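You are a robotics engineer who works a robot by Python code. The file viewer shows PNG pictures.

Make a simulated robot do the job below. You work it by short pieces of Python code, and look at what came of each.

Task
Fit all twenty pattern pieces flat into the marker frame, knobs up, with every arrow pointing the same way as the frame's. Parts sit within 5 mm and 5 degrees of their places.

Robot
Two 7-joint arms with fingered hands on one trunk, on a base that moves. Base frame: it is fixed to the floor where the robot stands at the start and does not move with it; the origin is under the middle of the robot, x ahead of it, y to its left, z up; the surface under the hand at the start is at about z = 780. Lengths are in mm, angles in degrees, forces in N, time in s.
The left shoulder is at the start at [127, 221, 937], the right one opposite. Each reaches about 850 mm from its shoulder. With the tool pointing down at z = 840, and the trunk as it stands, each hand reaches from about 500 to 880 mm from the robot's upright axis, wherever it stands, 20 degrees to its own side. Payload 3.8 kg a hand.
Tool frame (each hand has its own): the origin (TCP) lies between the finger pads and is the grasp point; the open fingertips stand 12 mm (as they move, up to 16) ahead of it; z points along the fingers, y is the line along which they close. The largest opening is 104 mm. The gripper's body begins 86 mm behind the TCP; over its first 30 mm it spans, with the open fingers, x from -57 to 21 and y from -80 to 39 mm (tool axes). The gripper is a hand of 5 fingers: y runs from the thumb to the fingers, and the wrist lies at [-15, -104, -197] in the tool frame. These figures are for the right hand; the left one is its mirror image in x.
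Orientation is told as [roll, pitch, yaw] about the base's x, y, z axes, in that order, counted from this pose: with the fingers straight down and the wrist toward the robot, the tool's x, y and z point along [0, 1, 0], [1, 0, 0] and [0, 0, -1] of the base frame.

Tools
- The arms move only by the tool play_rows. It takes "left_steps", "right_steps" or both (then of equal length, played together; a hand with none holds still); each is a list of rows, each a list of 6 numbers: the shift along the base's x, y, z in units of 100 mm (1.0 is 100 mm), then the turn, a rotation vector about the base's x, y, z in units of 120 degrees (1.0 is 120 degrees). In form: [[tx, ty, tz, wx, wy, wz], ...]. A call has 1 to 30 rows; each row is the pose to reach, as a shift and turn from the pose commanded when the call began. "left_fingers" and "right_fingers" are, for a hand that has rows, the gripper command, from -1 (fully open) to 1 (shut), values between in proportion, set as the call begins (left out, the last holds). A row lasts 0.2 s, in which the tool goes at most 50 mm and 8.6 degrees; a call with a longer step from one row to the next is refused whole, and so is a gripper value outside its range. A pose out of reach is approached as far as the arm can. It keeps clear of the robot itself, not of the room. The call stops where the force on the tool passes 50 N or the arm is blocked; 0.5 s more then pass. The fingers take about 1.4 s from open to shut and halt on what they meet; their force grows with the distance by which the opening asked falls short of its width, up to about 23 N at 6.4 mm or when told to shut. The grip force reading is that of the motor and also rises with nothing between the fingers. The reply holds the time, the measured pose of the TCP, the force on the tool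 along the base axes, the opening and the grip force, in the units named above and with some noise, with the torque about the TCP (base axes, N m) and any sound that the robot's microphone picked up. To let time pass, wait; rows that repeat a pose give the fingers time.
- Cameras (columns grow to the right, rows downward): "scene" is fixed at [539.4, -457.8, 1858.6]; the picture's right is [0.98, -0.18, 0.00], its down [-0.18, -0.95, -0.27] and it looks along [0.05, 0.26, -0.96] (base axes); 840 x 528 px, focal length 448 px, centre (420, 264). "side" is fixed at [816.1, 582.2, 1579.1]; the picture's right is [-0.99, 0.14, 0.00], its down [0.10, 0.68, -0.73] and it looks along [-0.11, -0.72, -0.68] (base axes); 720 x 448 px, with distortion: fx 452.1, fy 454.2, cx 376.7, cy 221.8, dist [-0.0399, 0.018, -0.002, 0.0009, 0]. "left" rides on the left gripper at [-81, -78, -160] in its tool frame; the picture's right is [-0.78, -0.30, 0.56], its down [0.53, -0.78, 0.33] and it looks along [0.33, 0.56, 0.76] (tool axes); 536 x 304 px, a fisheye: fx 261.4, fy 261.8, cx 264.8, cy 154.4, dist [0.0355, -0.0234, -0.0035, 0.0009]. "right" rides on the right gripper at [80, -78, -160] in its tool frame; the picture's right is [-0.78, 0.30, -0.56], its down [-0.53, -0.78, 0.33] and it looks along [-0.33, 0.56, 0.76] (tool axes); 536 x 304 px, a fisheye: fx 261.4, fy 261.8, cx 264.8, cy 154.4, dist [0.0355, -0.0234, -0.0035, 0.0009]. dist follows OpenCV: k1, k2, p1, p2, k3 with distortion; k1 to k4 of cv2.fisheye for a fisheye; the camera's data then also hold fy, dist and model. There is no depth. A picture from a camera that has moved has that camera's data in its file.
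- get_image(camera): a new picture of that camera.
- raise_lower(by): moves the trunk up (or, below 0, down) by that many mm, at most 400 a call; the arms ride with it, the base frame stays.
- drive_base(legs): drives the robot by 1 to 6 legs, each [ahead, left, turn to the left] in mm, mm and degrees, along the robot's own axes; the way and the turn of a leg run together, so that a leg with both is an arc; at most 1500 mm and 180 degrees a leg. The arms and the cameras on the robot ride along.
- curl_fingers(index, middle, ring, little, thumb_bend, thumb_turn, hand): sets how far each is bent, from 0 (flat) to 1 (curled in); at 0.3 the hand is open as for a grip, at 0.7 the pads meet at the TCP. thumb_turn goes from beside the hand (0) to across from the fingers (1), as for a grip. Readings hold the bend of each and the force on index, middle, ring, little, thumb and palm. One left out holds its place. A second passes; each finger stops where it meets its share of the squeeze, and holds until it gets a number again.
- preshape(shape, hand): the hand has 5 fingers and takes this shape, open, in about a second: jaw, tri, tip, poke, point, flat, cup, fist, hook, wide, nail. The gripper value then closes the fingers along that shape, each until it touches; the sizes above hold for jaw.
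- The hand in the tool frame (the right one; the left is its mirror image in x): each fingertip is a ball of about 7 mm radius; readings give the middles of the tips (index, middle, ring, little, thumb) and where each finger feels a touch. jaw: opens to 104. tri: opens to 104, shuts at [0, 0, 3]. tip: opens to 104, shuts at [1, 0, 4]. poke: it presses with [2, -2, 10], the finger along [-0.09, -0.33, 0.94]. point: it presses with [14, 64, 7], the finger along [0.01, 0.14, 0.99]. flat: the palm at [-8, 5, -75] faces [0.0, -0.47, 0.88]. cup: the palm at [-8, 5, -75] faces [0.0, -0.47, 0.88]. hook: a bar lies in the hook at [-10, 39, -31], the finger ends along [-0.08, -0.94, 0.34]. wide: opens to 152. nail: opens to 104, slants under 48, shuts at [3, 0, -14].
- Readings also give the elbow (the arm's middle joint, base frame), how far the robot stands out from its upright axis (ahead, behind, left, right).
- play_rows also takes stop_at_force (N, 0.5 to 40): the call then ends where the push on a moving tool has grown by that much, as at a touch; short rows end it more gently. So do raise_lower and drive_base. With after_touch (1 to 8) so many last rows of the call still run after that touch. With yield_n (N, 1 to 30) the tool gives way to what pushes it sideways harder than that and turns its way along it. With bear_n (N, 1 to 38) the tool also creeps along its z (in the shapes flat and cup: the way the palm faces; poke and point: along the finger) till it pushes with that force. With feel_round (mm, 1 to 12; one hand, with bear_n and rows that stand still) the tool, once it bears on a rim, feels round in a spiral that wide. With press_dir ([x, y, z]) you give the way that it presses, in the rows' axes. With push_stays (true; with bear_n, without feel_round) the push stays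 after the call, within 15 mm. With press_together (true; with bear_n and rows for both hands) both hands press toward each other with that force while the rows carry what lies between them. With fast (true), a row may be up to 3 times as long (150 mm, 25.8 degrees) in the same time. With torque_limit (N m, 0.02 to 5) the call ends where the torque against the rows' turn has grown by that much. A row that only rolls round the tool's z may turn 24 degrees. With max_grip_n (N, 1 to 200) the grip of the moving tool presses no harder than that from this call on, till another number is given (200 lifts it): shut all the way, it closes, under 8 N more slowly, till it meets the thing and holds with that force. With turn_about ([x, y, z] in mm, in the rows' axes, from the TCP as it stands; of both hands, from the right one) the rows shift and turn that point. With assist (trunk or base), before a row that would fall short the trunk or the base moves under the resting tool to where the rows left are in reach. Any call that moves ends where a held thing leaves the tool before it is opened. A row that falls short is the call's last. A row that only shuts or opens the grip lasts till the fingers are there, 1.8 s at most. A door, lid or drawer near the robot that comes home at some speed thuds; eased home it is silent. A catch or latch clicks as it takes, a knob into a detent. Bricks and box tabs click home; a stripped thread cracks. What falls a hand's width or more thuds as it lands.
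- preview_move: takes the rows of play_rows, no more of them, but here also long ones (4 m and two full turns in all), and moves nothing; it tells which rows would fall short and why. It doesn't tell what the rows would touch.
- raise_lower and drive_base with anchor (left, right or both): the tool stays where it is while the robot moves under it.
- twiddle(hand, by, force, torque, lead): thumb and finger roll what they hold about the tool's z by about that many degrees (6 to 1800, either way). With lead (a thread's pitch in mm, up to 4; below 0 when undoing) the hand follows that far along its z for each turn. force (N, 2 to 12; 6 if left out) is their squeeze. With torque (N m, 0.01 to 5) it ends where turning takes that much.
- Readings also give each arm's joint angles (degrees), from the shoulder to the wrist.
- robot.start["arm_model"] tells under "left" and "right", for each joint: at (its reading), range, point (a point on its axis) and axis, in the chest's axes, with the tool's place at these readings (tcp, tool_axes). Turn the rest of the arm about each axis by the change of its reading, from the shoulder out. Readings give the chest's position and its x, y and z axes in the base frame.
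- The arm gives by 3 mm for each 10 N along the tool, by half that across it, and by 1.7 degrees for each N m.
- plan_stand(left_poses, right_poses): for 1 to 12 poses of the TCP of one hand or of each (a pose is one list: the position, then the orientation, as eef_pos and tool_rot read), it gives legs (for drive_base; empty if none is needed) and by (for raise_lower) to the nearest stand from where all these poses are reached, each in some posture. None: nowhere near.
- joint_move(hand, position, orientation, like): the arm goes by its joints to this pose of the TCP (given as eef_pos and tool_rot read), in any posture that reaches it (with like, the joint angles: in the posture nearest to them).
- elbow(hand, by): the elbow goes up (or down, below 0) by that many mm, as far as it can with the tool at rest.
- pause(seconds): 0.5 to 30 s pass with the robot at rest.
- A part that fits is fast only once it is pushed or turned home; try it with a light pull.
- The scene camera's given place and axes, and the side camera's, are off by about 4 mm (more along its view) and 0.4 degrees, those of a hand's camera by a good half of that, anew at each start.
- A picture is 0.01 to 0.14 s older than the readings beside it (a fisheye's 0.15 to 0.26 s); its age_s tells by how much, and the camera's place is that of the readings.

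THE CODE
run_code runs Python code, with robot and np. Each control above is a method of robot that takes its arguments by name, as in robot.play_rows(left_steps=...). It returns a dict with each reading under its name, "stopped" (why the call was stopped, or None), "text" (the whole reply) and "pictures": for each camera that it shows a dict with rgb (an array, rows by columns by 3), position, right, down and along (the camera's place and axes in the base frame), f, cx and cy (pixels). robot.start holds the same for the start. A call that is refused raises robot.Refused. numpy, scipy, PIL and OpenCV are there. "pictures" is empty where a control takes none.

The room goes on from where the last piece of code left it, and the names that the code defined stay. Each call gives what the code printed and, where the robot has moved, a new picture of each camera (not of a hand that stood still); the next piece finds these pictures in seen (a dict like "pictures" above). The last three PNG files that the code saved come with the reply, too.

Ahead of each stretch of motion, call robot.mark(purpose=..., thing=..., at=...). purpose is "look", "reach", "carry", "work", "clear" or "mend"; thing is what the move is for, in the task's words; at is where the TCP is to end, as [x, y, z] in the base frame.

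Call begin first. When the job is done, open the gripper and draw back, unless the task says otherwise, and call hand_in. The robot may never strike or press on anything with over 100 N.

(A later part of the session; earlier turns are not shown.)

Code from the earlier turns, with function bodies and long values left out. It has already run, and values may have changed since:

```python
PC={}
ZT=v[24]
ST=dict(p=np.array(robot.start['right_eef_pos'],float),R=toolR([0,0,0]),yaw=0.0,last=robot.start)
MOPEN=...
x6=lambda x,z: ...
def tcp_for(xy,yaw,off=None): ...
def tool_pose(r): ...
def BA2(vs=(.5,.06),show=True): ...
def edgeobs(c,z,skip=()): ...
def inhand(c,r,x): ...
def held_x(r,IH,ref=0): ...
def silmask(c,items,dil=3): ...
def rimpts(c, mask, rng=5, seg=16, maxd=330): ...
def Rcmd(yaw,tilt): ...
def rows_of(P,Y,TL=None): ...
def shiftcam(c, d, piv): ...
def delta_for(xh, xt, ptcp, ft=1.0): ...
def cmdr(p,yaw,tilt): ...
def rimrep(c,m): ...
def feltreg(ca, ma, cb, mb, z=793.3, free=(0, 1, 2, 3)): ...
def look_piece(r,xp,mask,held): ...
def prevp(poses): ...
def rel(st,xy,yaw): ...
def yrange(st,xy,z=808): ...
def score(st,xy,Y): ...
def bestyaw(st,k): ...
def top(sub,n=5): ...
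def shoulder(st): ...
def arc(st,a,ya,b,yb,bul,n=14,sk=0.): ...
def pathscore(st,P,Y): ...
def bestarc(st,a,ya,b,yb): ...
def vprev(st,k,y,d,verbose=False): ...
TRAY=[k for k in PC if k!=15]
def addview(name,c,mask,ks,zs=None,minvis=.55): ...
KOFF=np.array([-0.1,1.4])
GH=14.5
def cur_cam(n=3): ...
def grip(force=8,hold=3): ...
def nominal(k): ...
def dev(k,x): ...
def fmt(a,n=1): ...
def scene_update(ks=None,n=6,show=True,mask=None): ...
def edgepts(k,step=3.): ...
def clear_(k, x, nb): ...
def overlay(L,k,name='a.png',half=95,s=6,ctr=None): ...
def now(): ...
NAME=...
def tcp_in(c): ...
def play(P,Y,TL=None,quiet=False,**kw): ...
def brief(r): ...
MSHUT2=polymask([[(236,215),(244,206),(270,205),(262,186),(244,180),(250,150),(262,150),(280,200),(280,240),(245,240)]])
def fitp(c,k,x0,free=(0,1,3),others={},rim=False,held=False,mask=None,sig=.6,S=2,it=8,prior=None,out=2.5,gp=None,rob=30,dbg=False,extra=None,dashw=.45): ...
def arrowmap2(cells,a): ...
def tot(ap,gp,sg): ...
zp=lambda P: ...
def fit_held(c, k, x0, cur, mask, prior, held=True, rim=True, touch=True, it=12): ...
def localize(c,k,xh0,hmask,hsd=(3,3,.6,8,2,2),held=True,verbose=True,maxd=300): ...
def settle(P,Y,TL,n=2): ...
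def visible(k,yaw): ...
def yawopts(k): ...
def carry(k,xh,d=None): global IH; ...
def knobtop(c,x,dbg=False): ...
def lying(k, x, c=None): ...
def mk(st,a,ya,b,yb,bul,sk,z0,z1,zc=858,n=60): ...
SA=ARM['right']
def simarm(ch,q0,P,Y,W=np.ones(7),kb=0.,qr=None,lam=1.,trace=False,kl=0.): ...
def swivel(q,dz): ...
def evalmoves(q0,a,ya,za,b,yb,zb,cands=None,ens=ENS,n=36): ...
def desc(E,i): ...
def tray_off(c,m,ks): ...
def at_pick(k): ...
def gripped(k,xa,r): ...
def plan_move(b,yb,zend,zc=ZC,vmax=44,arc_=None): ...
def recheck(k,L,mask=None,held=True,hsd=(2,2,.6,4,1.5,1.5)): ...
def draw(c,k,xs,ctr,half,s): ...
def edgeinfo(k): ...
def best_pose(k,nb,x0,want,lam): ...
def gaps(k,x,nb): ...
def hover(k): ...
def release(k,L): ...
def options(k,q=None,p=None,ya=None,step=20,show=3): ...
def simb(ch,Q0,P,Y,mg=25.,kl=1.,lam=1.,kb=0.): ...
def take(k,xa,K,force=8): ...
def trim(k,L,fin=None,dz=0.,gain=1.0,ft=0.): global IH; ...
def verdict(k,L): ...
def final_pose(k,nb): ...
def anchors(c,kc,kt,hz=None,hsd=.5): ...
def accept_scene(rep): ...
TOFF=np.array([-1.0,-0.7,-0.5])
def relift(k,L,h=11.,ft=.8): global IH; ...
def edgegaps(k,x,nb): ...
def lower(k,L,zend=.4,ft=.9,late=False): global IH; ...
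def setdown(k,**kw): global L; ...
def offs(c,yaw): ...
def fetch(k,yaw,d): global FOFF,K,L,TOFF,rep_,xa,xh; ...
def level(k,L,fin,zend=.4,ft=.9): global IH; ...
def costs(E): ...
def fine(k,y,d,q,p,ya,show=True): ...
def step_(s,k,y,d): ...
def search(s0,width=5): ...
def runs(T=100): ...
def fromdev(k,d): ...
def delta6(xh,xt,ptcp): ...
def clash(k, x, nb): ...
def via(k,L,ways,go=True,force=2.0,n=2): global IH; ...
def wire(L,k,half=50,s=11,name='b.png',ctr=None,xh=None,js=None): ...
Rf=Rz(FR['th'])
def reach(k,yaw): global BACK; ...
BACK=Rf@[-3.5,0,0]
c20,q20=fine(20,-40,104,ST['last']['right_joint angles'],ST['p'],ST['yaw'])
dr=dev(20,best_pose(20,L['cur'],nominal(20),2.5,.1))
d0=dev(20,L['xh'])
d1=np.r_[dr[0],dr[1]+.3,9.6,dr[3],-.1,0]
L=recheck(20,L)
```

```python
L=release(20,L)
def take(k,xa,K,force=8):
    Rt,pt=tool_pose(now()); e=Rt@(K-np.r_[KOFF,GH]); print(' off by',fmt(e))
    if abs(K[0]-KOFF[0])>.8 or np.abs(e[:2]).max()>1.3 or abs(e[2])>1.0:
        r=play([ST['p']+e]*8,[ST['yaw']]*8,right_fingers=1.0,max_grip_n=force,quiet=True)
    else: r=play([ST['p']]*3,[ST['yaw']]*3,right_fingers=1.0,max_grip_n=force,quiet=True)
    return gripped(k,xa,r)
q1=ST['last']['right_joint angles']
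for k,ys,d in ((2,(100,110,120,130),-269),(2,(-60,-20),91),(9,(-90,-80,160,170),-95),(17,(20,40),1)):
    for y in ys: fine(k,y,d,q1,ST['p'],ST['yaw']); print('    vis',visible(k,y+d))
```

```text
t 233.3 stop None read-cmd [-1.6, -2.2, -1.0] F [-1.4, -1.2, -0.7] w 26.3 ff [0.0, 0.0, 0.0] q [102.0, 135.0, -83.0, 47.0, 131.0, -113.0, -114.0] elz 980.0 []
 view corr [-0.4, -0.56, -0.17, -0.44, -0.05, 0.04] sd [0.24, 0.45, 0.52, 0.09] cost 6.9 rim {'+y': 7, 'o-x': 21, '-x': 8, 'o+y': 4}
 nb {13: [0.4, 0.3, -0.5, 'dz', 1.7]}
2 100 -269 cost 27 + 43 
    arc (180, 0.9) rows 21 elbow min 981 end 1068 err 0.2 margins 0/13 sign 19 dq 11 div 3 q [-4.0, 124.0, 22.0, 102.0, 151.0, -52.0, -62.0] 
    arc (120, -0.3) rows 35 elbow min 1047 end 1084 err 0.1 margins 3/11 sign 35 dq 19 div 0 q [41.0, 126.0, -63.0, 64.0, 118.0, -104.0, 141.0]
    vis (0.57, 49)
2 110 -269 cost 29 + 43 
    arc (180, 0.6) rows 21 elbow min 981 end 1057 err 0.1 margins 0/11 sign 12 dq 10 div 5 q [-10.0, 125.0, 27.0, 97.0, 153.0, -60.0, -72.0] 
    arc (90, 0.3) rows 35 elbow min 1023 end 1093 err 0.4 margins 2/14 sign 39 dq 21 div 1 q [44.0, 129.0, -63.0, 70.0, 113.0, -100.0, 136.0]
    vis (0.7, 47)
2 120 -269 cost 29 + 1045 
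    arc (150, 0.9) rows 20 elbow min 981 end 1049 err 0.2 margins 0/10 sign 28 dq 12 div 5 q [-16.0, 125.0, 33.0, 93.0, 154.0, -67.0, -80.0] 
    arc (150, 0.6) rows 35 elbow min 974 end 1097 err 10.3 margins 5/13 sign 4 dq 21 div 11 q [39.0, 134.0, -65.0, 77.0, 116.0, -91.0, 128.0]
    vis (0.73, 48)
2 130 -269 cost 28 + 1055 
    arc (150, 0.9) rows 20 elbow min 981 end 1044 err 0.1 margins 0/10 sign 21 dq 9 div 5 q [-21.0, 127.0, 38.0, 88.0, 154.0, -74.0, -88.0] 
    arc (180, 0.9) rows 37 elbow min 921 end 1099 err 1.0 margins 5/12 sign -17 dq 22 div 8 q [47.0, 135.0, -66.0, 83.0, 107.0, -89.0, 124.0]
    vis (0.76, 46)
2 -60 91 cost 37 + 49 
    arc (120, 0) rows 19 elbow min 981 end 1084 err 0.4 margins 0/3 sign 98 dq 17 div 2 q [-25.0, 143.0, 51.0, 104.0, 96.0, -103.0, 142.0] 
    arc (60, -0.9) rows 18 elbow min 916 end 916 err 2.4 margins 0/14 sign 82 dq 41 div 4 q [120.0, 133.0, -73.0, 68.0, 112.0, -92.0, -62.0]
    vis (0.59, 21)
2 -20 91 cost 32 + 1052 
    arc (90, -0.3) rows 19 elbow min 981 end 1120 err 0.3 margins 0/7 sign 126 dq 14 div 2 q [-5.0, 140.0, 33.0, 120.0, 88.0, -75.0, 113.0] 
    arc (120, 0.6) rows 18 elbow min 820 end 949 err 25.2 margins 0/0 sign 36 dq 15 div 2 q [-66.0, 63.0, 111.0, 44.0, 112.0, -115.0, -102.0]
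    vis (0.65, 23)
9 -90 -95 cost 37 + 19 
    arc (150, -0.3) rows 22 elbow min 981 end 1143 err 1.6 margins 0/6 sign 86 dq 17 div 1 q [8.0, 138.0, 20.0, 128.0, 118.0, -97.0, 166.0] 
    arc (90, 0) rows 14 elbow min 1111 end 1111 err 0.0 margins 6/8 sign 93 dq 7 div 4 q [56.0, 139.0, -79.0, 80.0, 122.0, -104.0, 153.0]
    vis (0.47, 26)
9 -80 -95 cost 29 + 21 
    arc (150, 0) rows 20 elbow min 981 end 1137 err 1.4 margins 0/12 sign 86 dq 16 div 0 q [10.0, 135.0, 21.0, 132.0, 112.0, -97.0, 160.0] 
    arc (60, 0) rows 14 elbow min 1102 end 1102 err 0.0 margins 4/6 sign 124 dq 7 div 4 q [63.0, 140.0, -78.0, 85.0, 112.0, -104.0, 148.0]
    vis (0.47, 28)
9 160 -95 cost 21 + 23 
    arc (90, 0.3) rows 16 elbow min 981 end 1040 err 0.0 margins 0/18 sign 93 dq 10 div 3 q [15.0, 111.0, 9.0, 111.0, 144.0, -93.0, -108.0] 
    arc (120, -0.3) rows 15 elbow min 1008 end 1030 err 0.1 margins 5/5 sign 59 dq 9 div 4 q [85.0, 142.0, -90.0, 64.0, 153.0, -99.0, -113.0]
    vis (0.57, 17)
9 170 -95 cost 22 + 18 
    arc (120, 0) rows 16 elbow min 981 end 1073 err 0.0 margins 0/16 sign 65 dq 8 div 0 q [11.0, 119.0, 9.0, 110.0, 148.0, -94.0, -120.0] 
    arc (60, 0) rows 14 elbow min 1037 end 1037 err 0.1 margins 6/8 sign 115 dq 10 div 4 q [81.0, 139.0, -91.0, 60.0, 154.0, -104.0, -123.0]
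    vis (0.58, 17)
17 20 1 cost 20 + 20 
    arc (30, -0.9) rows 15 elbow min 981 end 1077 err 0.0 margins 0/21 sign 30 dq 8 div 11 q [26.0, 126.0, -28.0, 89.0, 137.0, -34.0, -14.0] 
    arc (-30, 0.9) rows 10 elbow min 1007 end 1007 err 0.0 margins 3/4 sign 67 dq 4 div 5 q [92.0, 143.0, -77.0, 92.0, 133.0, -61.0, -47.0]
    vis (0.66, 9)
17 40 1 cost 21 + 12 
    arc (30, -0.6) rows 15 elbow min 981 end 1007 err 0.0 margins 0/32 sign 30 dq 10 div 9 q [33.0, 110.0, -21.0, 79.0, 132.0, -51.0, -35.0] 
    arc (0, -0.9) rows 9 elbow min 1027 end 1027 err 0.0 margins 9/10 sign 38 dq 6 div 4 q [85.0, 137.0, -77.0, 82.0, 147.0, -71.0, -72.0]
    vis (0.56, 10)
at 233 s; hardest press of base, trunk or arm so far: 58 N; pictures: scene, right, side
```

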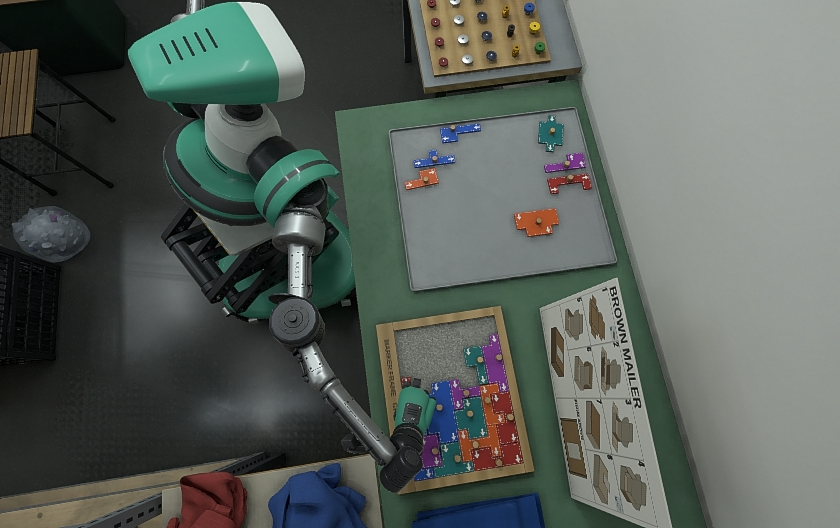

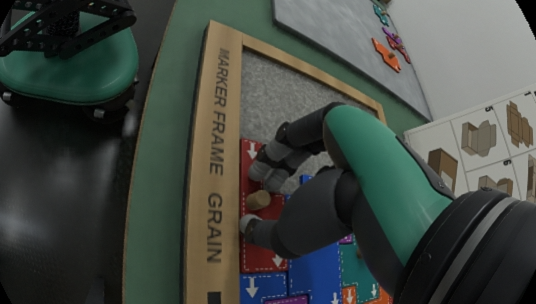

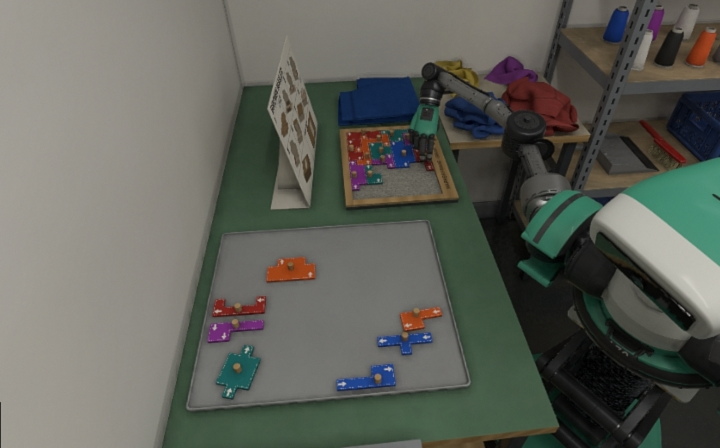

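```python
ok=fetch(9,165.,-95); print(ok)
```

```text
plan 23 arc (150, 0.3) rows 17 elbow min 980 end 1040 err 0.4 margins 0/12 sign 33 dq 5 div 12 q [14.0, 123.0, 3.0, 111.0, 152.0, -89.0, -120.0]
 rows 21 ok
t 238.1 stop None read-cmd [-0.7, -0.9, -1.5] F [-0.1, -0.1, -0.7] w 26.4 ff [0.0, 0.1, 0.0] q [12.0, 112.0, 12.0, 111.0, 144.0, -95.0, -111.0] elz 1039.7 []
 tray {} 
 piece [0.76, -0.42, 4.52, -0.57] knob in tool [1.62, -0.98, 10.58]
scene: {15: [-0.1, -0.1, -0.0, 9], 11: [0.5, -0.0, -0.3, 9], 12: [0.2, -0.1, 0.3, 10], 3: [-0.2, 0.1, -0.2, 9], 13: [1.0, 0.7, -0.6, 8], 18: [0.0, -0.6, -0.2, 8], 1: [-0.1, -0.5, 0.1, 9], 10: [0.0, -0.0, 0.3, 8], 16: [-0.7, 0.4, -0.0, 10], 19: [-1.4, 0.5, -0.0, 10], 6: [0.3, 1.2, 0.2, 9], 7: [0.5, 0.1, -0.5, 10], 20: [1.5, 0.4, 0.1, 9]}
 off by [1.9, -2.3, 3.9]
 gripped, moved by [-0.21, 0.59, -1.38, -0.73, 0.07, -0.65] in tool [-0.6, 1.8, 15.9] anch [1.1, -0.4] ff [2.8, 4.2, 6.9] F [-0.07, 0.08, 0.46] t 240.2
 plan 23 arc (60, 0.3) rows 14 elbow min 988 end 1020 err 1.5 margins 6/7 sign 124 dq 15 div 7 q [86.0, 140.0, -88.0, 62.0, 149.0, -104.0, -117.0]
 rows 18 ok
t 244.4 stop None read-cmd [-0.7, -1.3, -1.3] F [0.2, -0.3, 0.3] w 2.9 ff [4.6, 7.1, 7.7] q [91.0, 140.0, -85.0, 61.0, 144.0, -107.0, -115.0] elz 1015.7 []
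 view corr [0.8, -1.25, -0.17, -0.07, -0.1, 0.01] sd [0.12, 0.2, 0.24, 0.08] cost 5.5 rim {'+y': 7, 'o-x': 18, '-x': 9, 'o+y': 12}
 nb {13: [0.9, 0.5, -1.0, 'dz', 0.8], 7: [0.5, 0.0, -0.4, 'dz', -0.5], 20: [1.5, 0.5, 0.2, 'dz', -0.7]}
 held dev [2.39, -0.24, 13.46, -0.01, -1.56, -0.68] sd [0.33, 0.26, 0.56, 0.38, 0.62, 0.95] rms 6.4 anch [0.0, 0.1, -0.8, -1.1] in tool [-1.1, 1.8, 16.3]
 raw [2.44, 0.01, 13.22, -0.31, -1.97, -1.7]
True
at 244 s; hardest press of base, trunk or arm so far: 58 N; pictures: scene, right, side, a.png
```

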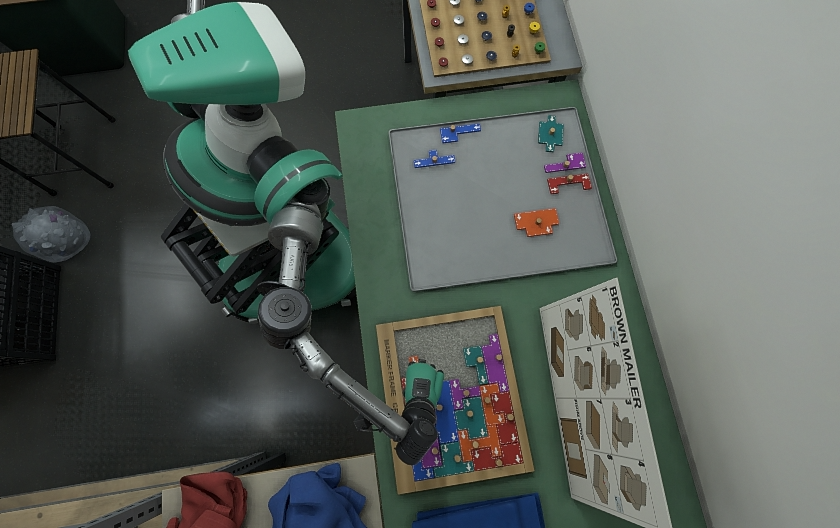

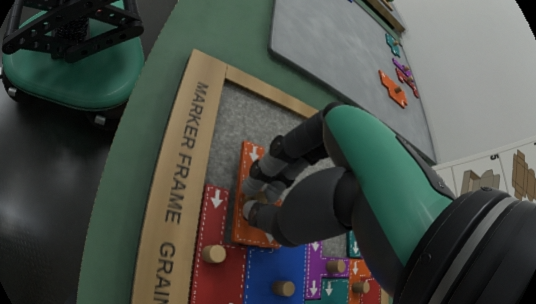

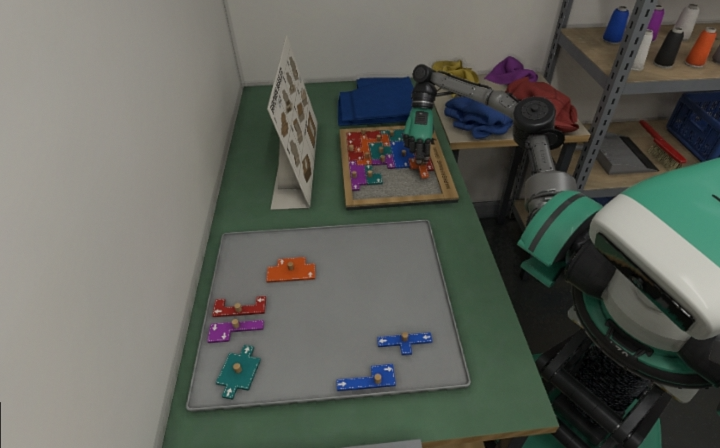

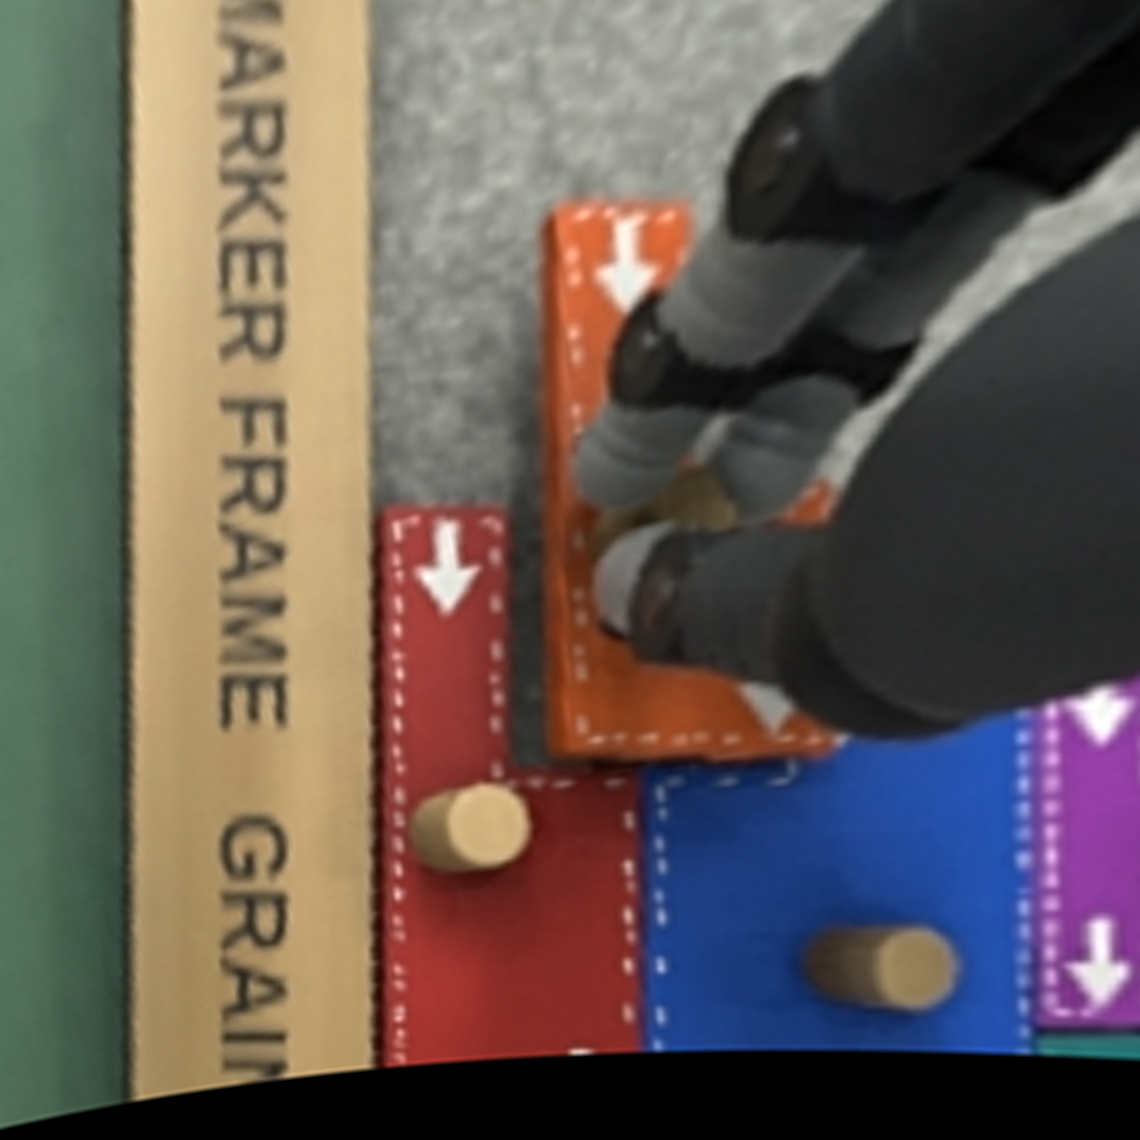

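```python
def align(k,L,h=9.8,dy=0.):
    dr=dev(k,best_pose(k,L['cur'],nominal(k),2.5,.1)); print(' drop',fmt(dr,2),gaps(k,fromdev(k,dr),L['cur']))
    d0=dev(k,L['xh']); d1=np.r_[dr[0],dr[1]+dy,h,dr[3],d0[4]*.15,d0[5]*.15]
    r=via(k,L,[tuple(np.round(d0+(d1-d0)*np.array([u,u,w,u,u,u]),2).tolist()) for u,w in((.45,.25),(.9,.65),(1,1))]); L=recheck(k,L); overlay(L,k); return L
L=align(9,L)
```

```text
drop [1.38, 1.91, 0.0, 0.18, 0.0, 0.0] {'-y': 2.3, '+x': 1.6, '-x': 1.4}
   (1.93, 0.73, 12.55, 0.08, -0.96, -0.42) above by 4.6
   (1.48, 1.7, 11.08, 0.16, -0.37, -0.16) above by 3.7
   (1.38, 1.91, 9.8, 0.18, -0.23, -0.1) above by 2.6
every row is in reach
right fingertips at the last pose, as now bent (base frame): [[527.0, -433.0, 821.0], [546.0, -436.0, 821.0], [558.0, -455.0, 890.0], [569.0, -460.0, 895.0], [530.0, -451.0, 822.
t 245.6 stop None read-cmd [-0.9, -3.3, -1.0] F [-0.1, 0.1, 0.2] w 3.6 ff [5.3, 7.5, 7.9] q [91.0, 139.0, -86.0, 60.0, 144.0, -108.0, -114.0] elz 1015.6 []
 view corr [0.57, -1.45, -0.44, -0.23, -0.25, 0.1] sd [0.12, 0.21, 0.25, 0.08] cost 6.2 rim {'+y': 7, 'o-x': 18, '-x': 9, 'o+y': 12}
 nb {13: [0.9, 0.5, -0.4, 'dz', -0.6], 7: [0.6, 0.0, -0.5, 'dz', 0.4], 20: [1.4, 0.4, 0.1, 'dz', -1.1]}
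 held dev [1.23, 1.48, 9.39, 3.74, -1.15, -1.31] sd [0.3, 0.27, 0.52, 0.41, 0.69, 1.01] rms 5.9 anch [1.0, -0.0] in tool [-1.2, 1.6, 16.4]
 gaps {'-y': 2.0, '+x': -0.4, '-x': 1.0}
at 246 s; hardest press of base, trunk or arm so far: 58 N; pictures: scene, right, side, a.png
```

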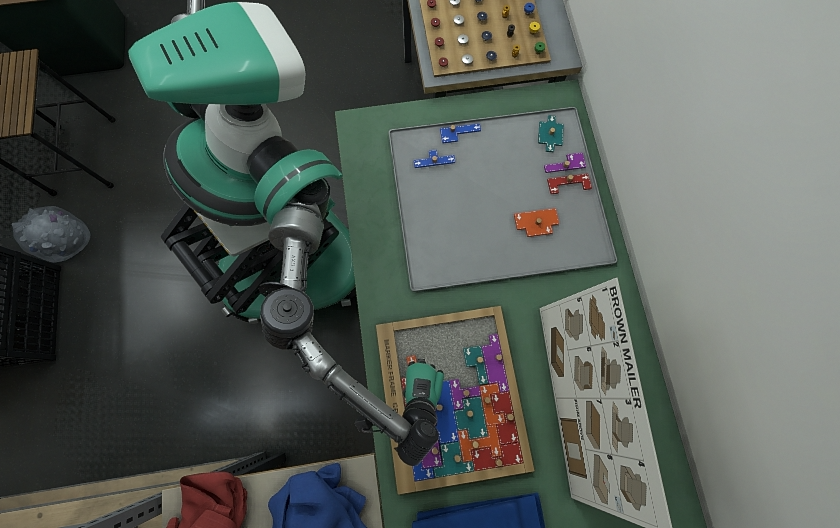

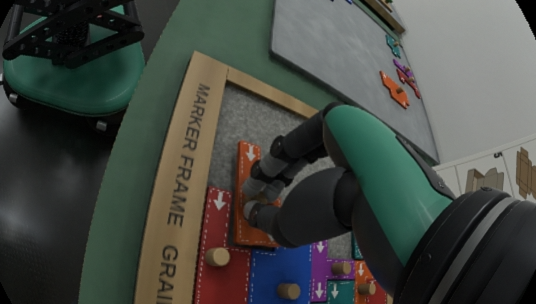

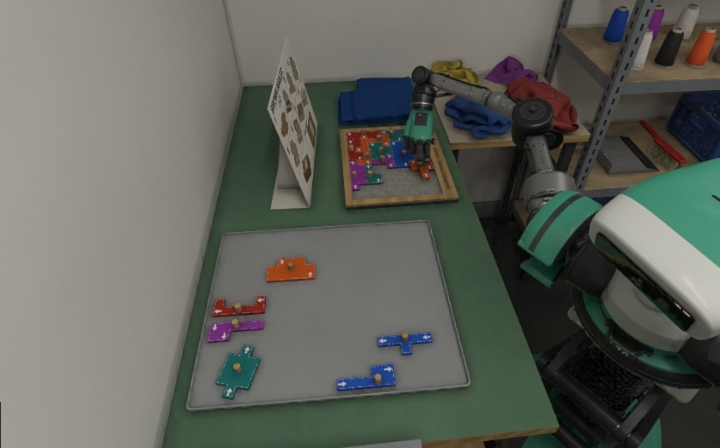

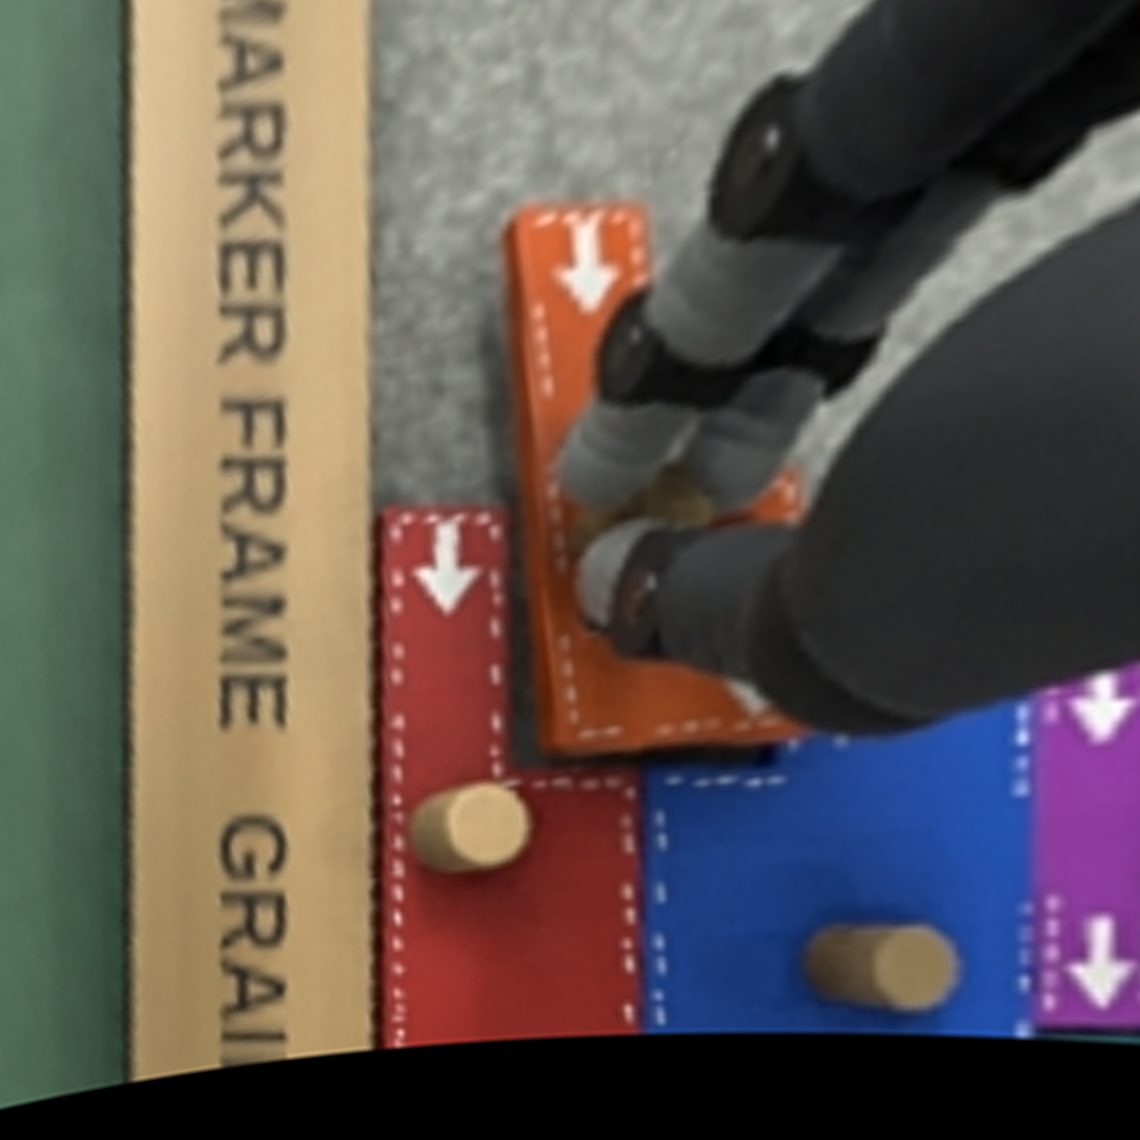

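```python
r=via(9,L,[(1.3,1.8,9.2,1.8,-.7,-.8),(1.4,2.1,8.5,.3,-.3,-.4),(1.4,2.1,7.,.1,-.2,-.2),(1.4,2.1,5.3,.1,-.2,-.2),(1.3,1.8,3.6,.1,-.1,-.1),(1.1,1.2,2.0,.1,-.1,-.1),(.8,.8,1.1,.1,-.1,-.1)]); L=recheck(9,L); overlay(L,9); print(verdict(9,L))
```

```text
(1.3, 1.8, 9.2, 1.8, -0.7, -0.8) above by 1.4
   (1.4, 2.1, 8.5, 0.3, -0.3, -0.4) above by 1.2
   (1.4, 2.1, 7.0, 0.1, -0.2, -0.2) ('deep 0.2', {13: 1.1, 20: 1.5})
   (1.4, 2.1, 5.3, 0.1, -0.2, -0.2) ('deep 1.9', {13: 1.1, 20: 1.5})
   (1.3, 1.8, 3.6, 0.1, -0.1, -0.1) ('deep 3.5', {13: 1.2, 20: 1.4})
   (1.1, 1.2, 2.0, 0.1, -0.1, -0.1) ('deep 5.1', {13: 1.4, 20: 1.2})
   (0.8, 0.8, 1.1, 0.1, -0.1, -0.1) ('deep 6.0', {13: 1.6, 20: 0.9})
every row is in reach
right fingertips at the last pose, as now bent (base frame): [[528.0, -434.0, 813.0], [546.0, -436.0, 812.0], [558.0, -458.0, 881.0], [568.0, -465.0, 885.0], [530.0, -452.0, 813.
t 247.6 stop None read-cmd [-1.9, -1.6, -0.3] F [0.1, -0.2, -0.1] w 4.4 ff [5.9, 7.4, 7.4] q [92.0, 139.0, -87.0, 60.0, 145.0, -107.0, -112.0] elz 1011.3 []
 view corr [0.33, -1.24, 0.02, 0.11, -0.23, 0.04] sd [0.13, 0.21, 0.25, 0.08] cost 6.8 rim {'+y': 8, 'o-x': 17, '-x': 9, 'o+y': 13}
 nb {13: [0.9, 0.5, -0.6, 'dz', 0.7], 7: [0.5, 0.0, -0.5, 'dz', -0.1], 20: [1.4, 0.4, 0.2, 'dz', -1.6]}
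 held dev [1.02, 0.85, 1.54, 0.33, -0.2, -0.92] sd [0.31, 0.28, 0.53, 0.42, 0.67, 1.01] rms 5.9 anch [0.8, -0.0] in tool [-1.7, 1.6, 16.4]
 gaps {'-y': 1.6, '+x': 1.5, '-x': 1.2}
 from final [0.41, 0.55, 1.54, 0.22, -0.2, -0.92]
ok
at 248 s; hardest press of base, trunk or arm so far: 58 N; pictures: scene, right, side, a.png
```

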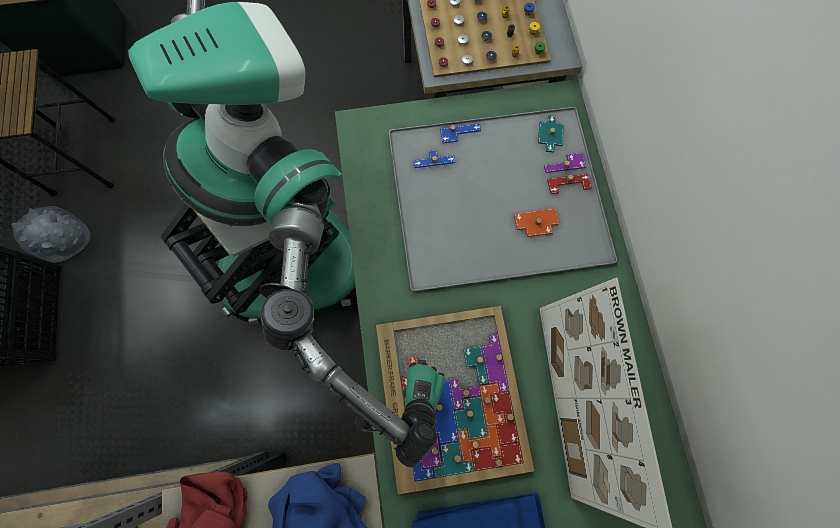

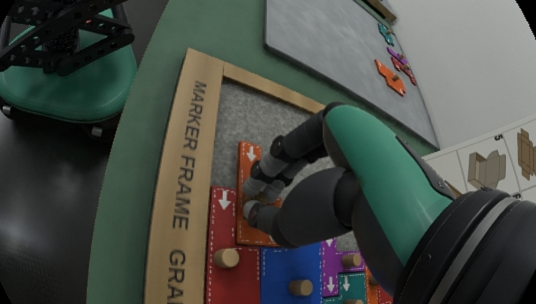

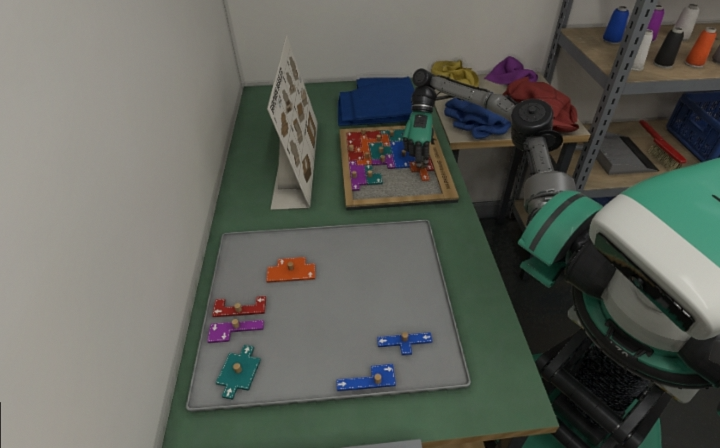

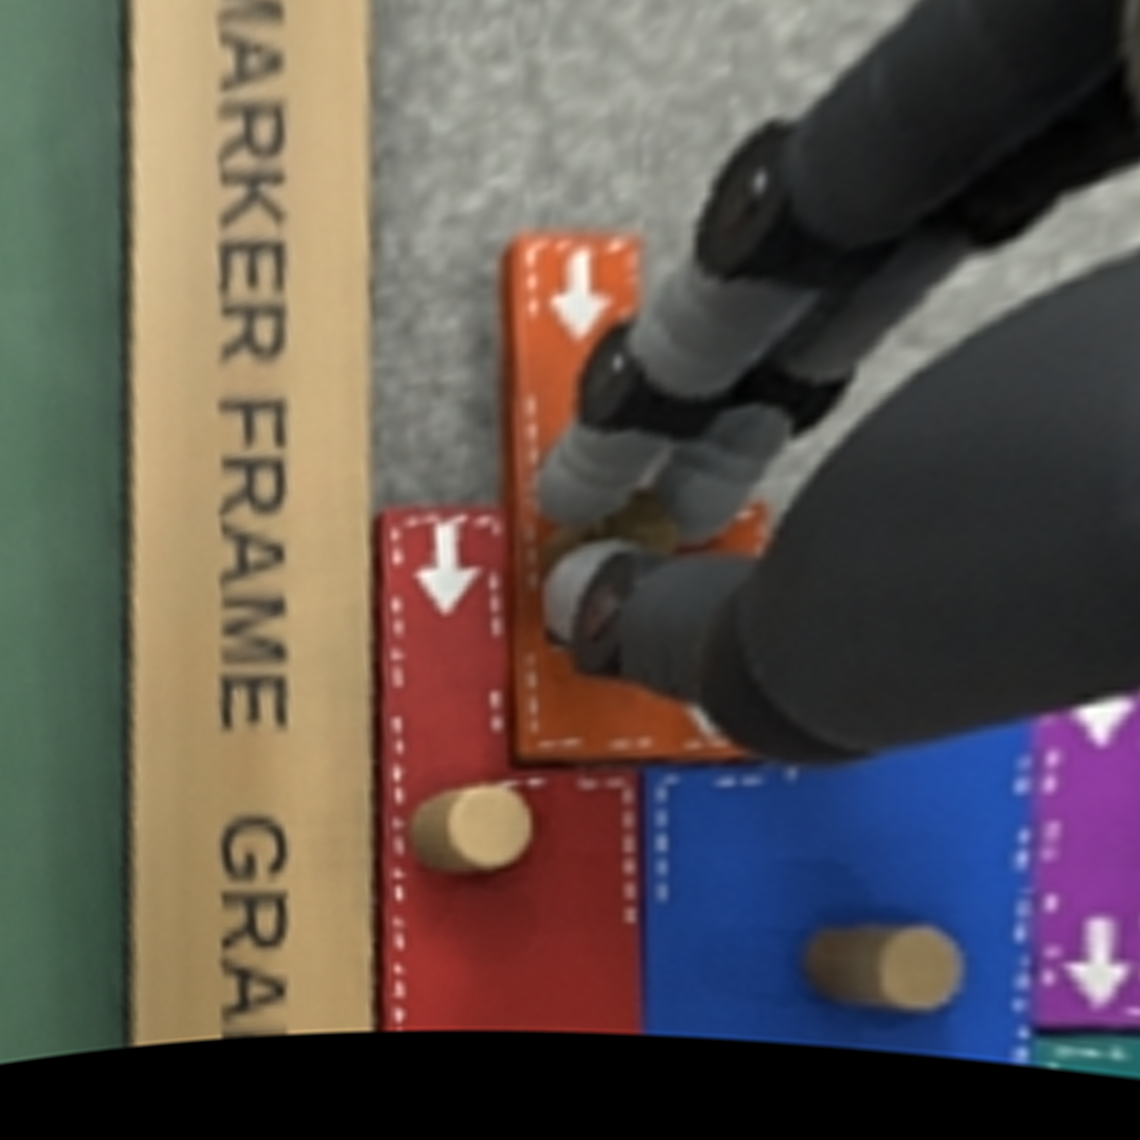

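```python
r=via(9,L,[(.6,.5,1.,.2,-.2,-.6),(.3,.2,.5,.1,-.2,-.4)],n=1); L=recheck(9,L); v=verdict(9,L); print(v)
if v!='high' and np.abs(dev(9,L['xh'])[[0,1,3]]).max()<1.2: L=release(9,L); print('released')
q1=ST['last']['right_joint angles']
for k,ys,d in ((2,(100,110,120),-269),(5,(190,200),-89),(17,(20,40),1)):
    for y in ys: fine(k,y,d,q1,ST['p'],ST['yaw']); print('    vis',visible(k,y+d))
```

```text
(0.6, 0.5, 1.0, 0.2, -0.2, -0.6) ('deep 6.3', {13: 1.1, 20: 0.8})
   (0.3, 0.2, 0.5, 0.1, -0.2, -0.4) ('deep 6.7', {13: 0.8, 20: 0.5})
every row is in reach
right fingertips at the last pose, as now bent (base frame): [[527.0, -434.0, 812.0], [544.0, -438.0, 811.0], [558.0, -459.0, 880.0], [568.0, -466.0, 884.0], [529.0, -452.0, 812.
t 248.6 stop None read-cmd [-1.4, -2.1, 2.0] F [0.0, 0.5, 1.5] w 4.5 ff [6.2, 7.7, 7.5] q [92.0, 138.0, -87.0, 60.0, 145.0, -107.0, -111.0] elz 1009.0 []
 view corr [0.64, -1.28, 0.25, -0.15, -0.12, 0.02] sd [0.12, 0.2, 0.23, 0.08] cost 4.7 rim {'+y': 8, 'o-x': 17, '-x': 9, 'o+y': 13}
 nb {13: [1.0, 0.6, -0.7, 'dz', 0.3], 7: [0.5, 0.0, -0.4, 'dz', 0.3], 20: [1.4, 0.4, 0.2, 'dz', -1.2]}
 held dev [1.15, 0.19, 0.7, 0.97, -0.02, -1.56] sd [0.32, 0.3, 0.54, 0.43, 0.74, 1.16] rms 5.9 anch [1.1, 0.1] in tool [-2.2, 1.8, 16.4]
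 gaps {'-y': 0.9, '+x': 1.2, '-x': 1.2}
 from final [0.54, -0.17, 0.7, 0.85, -0.02, -1.56]
trim
t 250.3 stop None read-cmd [-0.4, -2.3, -0.4] F [0.7, 0.6, 0.0] w 27.3 ff [0.0, 0.0, 0.1] q [92.0, 139.0, -87.0, 60.0, 145.0, -107.0, -111.0] elz 1011.3 []
 view corr [-0.35, -0.9, 0.01, -0.22, -0.16, 0.05] sd [0.17, 0.27, 0.39, 0.08] cost 4.5 rim {'+y': 7, 'o-x': 17, '-x': 9, 'o+y': 13}
 nb {13: [1.1, 0.4, -0.7, 'dz', -0.5], 7: [0.4, -0.0, -0.4, 'dz', 1.8], 20: [1.3, 0.4, 0.1, 'dz', -1.3]}
released
2 100 -269 cost 33 + 46 
    arc (0, 0.6) rows 17 elbow min 915 end 915 err 0.1 margins 1/38 sign 195 dq 11 div 0 q [97.0, 70.0, -58.0, 102.0, 111.0, -77.0, -39.0] 
    arc (60, 0) rows 35 elbow min 915 end 1077 err 0.0 margins 4/9 sign 57 dq 11 div 4 q [45.0, 125.0, -62.0, 64.0, 114.0, -106.0, 142.0]
    vis (0.57, 51)
2 110 -269 cost 33 + 44 
    arc (0, 0.3) rows 17 elbow min 912 end 912 err 0.1 margins 1/32 sign 189 dq 11 div 0 q [97.0, 67.0, -58.0, 97.0, 114.0, -83.0, -49.0] 
    arc (30, 0.3) rows 35 elbow min 912 end 1079 err 0.0 margins 5/11 sign 72 dq 14 div 5 q [51.0, 126.0, -63.0, 70.0, 106.0, -104.0, 137.0]
    vis (0.7, 47)
2 120 -269 cost 33 + 43 
    arc (0, 0) rows 17 elbow min 910 end 910 err 0.1 margins 1/26 sign 186 dq 11 div 0 q [99.0, 63.0, -59.0, 93.0, 116.0, -88.0, -59.0] 
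    arc (30, 0.3) rows 35 elbow min 911 end 1072 err 0.0 margins 6/11 sign 78 dq 13 div 6 q [60.0, 127.0, -64.0, 77.0, 97.0, -104.0, 132.0]
    vis (0.73, 48)
5 190 -89 cost 19 + 29 
    arc (30, 0.3) rows 17 elbow min 1017 end 1092 err 0.1 margins 5/12 sign 130 dq 11 div 3 q [-10.0, 135.0, 24.0, 98.0, 151.0, -97.0, -138.0] 
    arc (60, 0) rows 14 elbow min 1055 end 1055 err 0.0 margins 1/1 sign 120 dq 10 div 0 q [84.0, 146.0, -84.0, 82.0, 143.0, -108.0, -133.0]
    vis (0.39, 5)
5 200 -89 cost 22 + 28 
    arc (30, 0.3) rows 18 elbow min 1017 end 1098 err 0.0 margins 6/9 sign 128 dq 9 div 3 q [-10.0, 138.0, 25.0, 98.0, 148.0, -99.0, -146.0] 
    arc (30, 0) rows 14 elbow min 1076 end 1087 err 0.0 margins 1/2 sign 147 dq 9 div 2 q [73.0, 145.0, -86.0, 82.0, 147.0, -107.0, -147.0]
    vis (0.44, 5)
17 20 1 cost 14 + 20 
    arc (30, -0.9) rows 14 elbow min 1017 end 1073 err 0.0 margins 6/24 sign 34 dq 8 div 7 q [29.0, 123.0, -28.0, 89.0, 132.0, -35.0, -10.0] 
    arc (-30, 0.9) rows 10 elbow min 1003 end 1003 err 0.0 margins 3/4 sign 67 dq 5 div 5 q [94.0, 143.0, -77.0, 92.0, 132.0, -61.0, -46.0]
    vis (0.66, 9)
17 40 1 cost 15 + 11 
    arc (30, -0.9) rows 14 elbow min 1003 end 1003 err 0.0 margins 6/37 sign 34 dq 9 div 5 q [37.0, 107.0, -21.0, 79.0, 127.0, -54.0, -33.0] 
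    arc (0, -0.9) rows 9 elbow min 1016 end 1021 err 0.0 margins 10/10 sign 38 dq 7 div 3 q [87.0, 137.0, -77.0, 82.0, 145.0, -72.0, -71.0]
    vis (0.56, 10)
at 250 s; hardest press of base, trunk or arm so far: 58 N; pictures: scene, right, side
```

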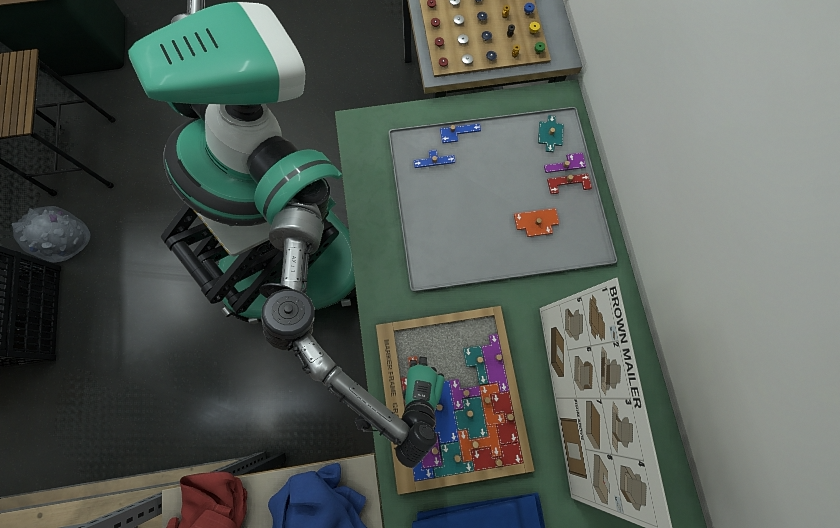

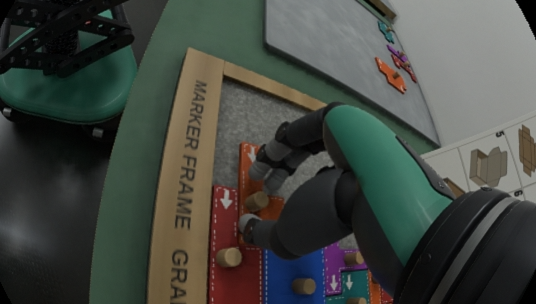

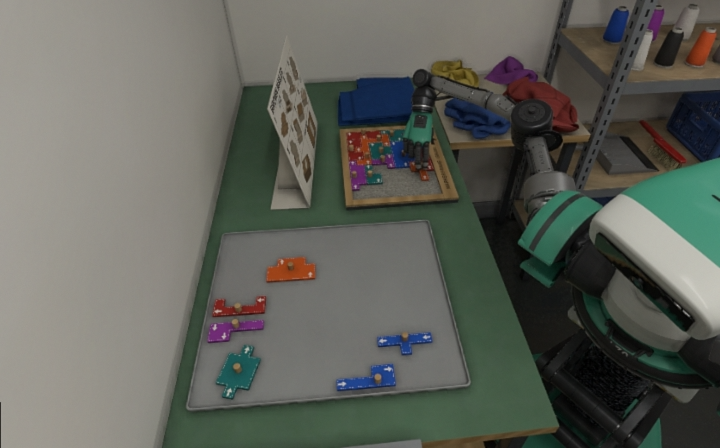

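```python
def at_pick(k):
    c=cur_cam(4); m=MOPEN&MSHUT2; x=x6(PC[k]['x'],ZT); to=tray_off(c,m,[j for j in TRAY if j!=k])
    x[2]+=np.clip(np.median([d[2] for j,d in to]),-1,1.5) if to else .5
    oa=fitp(c,k,x,free=(0,1,2,3),mask=m,prior=(x,(5,5,.1,1,1,1)),it=12)
    Rt,pt=tool_pose(now()); K=Rt.T@(oa['x'][:3]-pt); print(' tray',{j:fmt(d) for j,d in to},'\n piece',fmt((oa['x']-x6(PC[k]['x'],ZT))[:4],2),'rms',round(oa['rms'],1),'knob in tool',fmt(K,2)); return oa['x'],K,to
for y in (175,185,205,210,215): fine(5,y,-89,q1,ST['p'],ST['yaw']); print('    vis',visible(5,y-89))
for y in (-100,-90,-80,-70): fine(5,y,-89,q1,ST['p'],ST['yaw']); print('    vis',visible(5,y-89))
```

```text
5 175 -89 cost 18 + 39 
    arc (90, 0.3) rows 16 elbow min 1017 end 1079 err 0.0 margins 6/11 sign 76 dq 9 div 4 q [-8.0, 130.0, 23.0, 99.0, 153.0, -93.0, -126.0] 
    arc (60, -0.9) rows 16 elbow min 971 end 971 err 0.2 margins 0/0 sign 120 dq 13 div 1 q [107.0, 147.0, -78.0, 83.0, 131.0, -113.0, -108.0]
    vis (0.49, 5)
5 185 -89 cost 18 + 30 
    arc (60, 0.3) rows 17 elbow min 1017 end 1089 err 0.0 margins 6/12 sign 102 dq 9 div 4 q [-9.0, 134.0, 23.0, 98.0, 152.0, -96.0, -135.0] 
    arc (60, -0.3) rows 14 elbow min 1027 end 1027 err 0.2 margins 0/1 sign 120 dq 10 div 0 q [92.0, 146.0, -82.0, 82.0, 139.0, -110.0, -124.0]
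    vis (0.38, 5)
5 205 -89 cost 23 + 27 
    arc (30, 0.3) rows 19 elbow min 1017 end 1101 err 0.0 margins 5/9 sign 127 dq 8 div 2 q [-11.0, 138.0, 26.0, 99.0, 146.0, -100.0, -149.0] 
    arc (30, 0) rows 14 elbow min 1085 end 1095 err 0.0 margins 1/2 sign 147 dq 9 div 1 q [70.0, 145.0, -86.0, 83.0, 147.0, -107.0, -152.0]
    vis (0.46, 8)
5 210 -89 cost 24 + 27 
    arc (30, 0.3) rows 19 elbow min 1017 end 1103 err 0.0 margins 5/8 sign 126 dq 8 div 1 q [-11.0, 139.0, 28.0, 99.0, 144.0, -101.0, -152.0] 
    arc (30, 0) rows 14 elbow min 1094 end 1101 err 0.0 margins 1/2 sign 148 dq 8 div 1 q [67.0, 144.0, -85.0, 83.0, 146.0, -107.0, -157.0]
    vis (0.47, 8)
5 215 -89 cost 25 + 27 
    arc (60, 0) rows 20 elbow min 1017 end 1104 err 0.0 margins 5/8 sign 100 dq 8 div 1 q [-12.0, 139.0, 29.0, 100.0, 142.0, -102.0, -156.0] 
    arc (30, 0) rows 14 elbow min 1102 end 1102 err 0.0 margins 1/3 sign 148 dq 8 div 2 q [65.0, 144.0, -85.0, 84.0, 145.0, -107.0, -162.0]
    vis (0.49, 9)
5 -100 -89 cost 43 + 30 
    arc (150, 0) rows 23 elbow min 1017 end 1139 err 0.1 margins 0/1 sign 79 dq 18 div 0 q [-6.0, 146.0, 28.0, 112.0, 125.0, -99.0, 171.0] 
    arc (30, 0) rows 14 elbow min 1103 end 1112 err 0.1 margins 0/0 sign 169 dq 7 div 1 q [66.0, 147.0, -77.0, 97.0, 121.0, -107.0, 168.0]
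    vis (0.55, 14)
5 -90 -89 cost 37 + 1030 
    arc (150, 0) rows 21 elbow min 1017 end 1124 err 0.1 margins 0/5 sign 79 dq 17 div 1 q [-8.0, 140.0, 33.0, 116.0, 117.0, -102.0, 167.0] 
    arc (0, 0) rows 13 elbow min 1088 end 1095 err 11.7 margins 0/0 sign 195 dq 7 div 1 q [73.0, 147.0, -75.0, 101.0, 112.0, -110.0, 164.0]
    vis (0.54, 14)
5 -80 -89 cost 33 + 1030 
    arc (150, 0) rows 20 elbow min 1017 end 1123 err 0.1 margins 0/8 sign 79 dq 17 div 1 q [-6.0, 139.0, 33.0, 119.0, 112.0, -100.0, 161.0] 
    arc (0, 0) rows 13 elbow min 1068 end 1075 err 26.2 margins 0/0 sign 197 dq 8 div 0 q [80.0, 147.0, -74.0, 106.0, 103.0, -113.0, 158.0]
    vis (0.58, 14)
5 -70 -89 cost 31 + 1030 
    arc (150, 0) rows 19 elbow min 1017 end 1123 err 0.1 margins 0/8 sign 79 dq 17 div 2 q [-3.0, 139.0, 32.0, 123.0, 108.0, -97.0, 154.0] 
    arc (0, 0) rows 13 elbow min 1059 end 1059 err 15.7 margins 0/0 sign 201 dq 7 div 0 q [89.0, 147.0, -74.0, 110.0, 94.0, -115.0, 151.0]
    vis (0.69, 14)
at 250 s; hardest press of base, trunk or arm so far: 58 N; pictures: none, as the robot has not moved
```

```python
ok=fetch(5,210.,-89); print(ok)
```

```text
plan 28 arc (30, 0) rows 19 elbow min 1015 end 1095 err 0.3 margins 0/8 sign 130 dq 10 div 4 q [-12.0, 138.0, 28.0, 99.0, 144.0, -102.0, -152.0]
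 rows 23 ok
t 255.4 stop None read-cmd [-0.4, -2.2, -0.8] F [-0.7, 1.4, 0.0] w 27.3 ff [0.1, 0.1, 0.1] q [-15.0, 133.0, 35.0, 100.0, 140.0, -105.0, -148.0] elz 1080.1 []
 tray {} 
 piece [-1.78, 1.8, 0.48, 0.32] rms 5.9 knob in tool [-1.47, 1.41, 14.62]
scene: {15: [-0.1, -0.1, -0.0, 9], 11: [0.5, -0.0, -0.3, 9], 12: [0.2, -0.1, 0.3, 10], 3: [-0.2, 0.1, -0.2, 9], 13: [1.0, 0.7, -0.6, 8], 18: [0.0, -0.6, -0.2, 8], 1: [-0.1, -0.5, 0.1, 10], 10: [0.0, -0.0, 0.3, 8], 16: [-0.7, 0.4, -0.0, 10], 19: [-1.4, 0.5, -0.0, 10], 6: [0.3, 1.3, 0.3, 9], 7: [0.5, 0.1, -0.5, 10], 20: [1.4, 0.4, 0.2, 9], 9: [1.6, 0.2, -0.2, 9]}
 off by [-0.7, 1.2, -0.1]
 gripped, moved by [0.49, -0.63, 0.27, -3.65, -0.06, 0.08] in tool [0.7, 1.3, 14.2] anch [-0.4, 0.7, -0.9, -0.9] ff [3.4, 3.9, 5.1] F [-0.17, -0.09, 0.38] t 257.5
 plan 28 arc (0, 0) rows 13 elbow min 1047 end 1079 err 0.1 margins 0/2 sign 175 dq 9 div 8 q [68.0, 144.0, -84.0, 84.0, 144.0, -108.0, -158.0]
 rows 17 ok
t 261.5 stop None read-cmd [-0.3, -2.0, 0.8] F [0.5, -0.1, -0.1] w 4.4 ff [4.7, 5.1, 6.6] q [77.0, 144.0, -82.0, 83.0, 138.0, -113.0, -153.0] elz 1071.6 []
 view corr [0.2, -0.72, -0.23, -0.15, -0.16, 0.19] sd [0.15, 0.24, 0.35, 0.08] cost 3.6 rim {'+y': 5, 'o-x': 20, '-x': 8, 'o+y': 3}
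 nb {20: [1.5, 0.4, 0.2, 'dz', -0.6], 9: [1.6, 0.1, -0.2, 'dz', -0.2]}
 held dev [1.2, -1.43, 14.12, 2.57, -3.47, 1.77] sd [0.23, 0.38, 0.58, 0.29, 0.84, 0.88] rms 5.9 anch [-0.1, -0.5, -0.9, 0.2] in tool [1.0, 0.6, 13.9]
 raw [1.05, -1.99, 14.57, 2.56, -4.6, 1.64]
True
at 262 s; hardest press of base, trunk or arm so far: 58 N; pictures: scene, right, side, a.png
```

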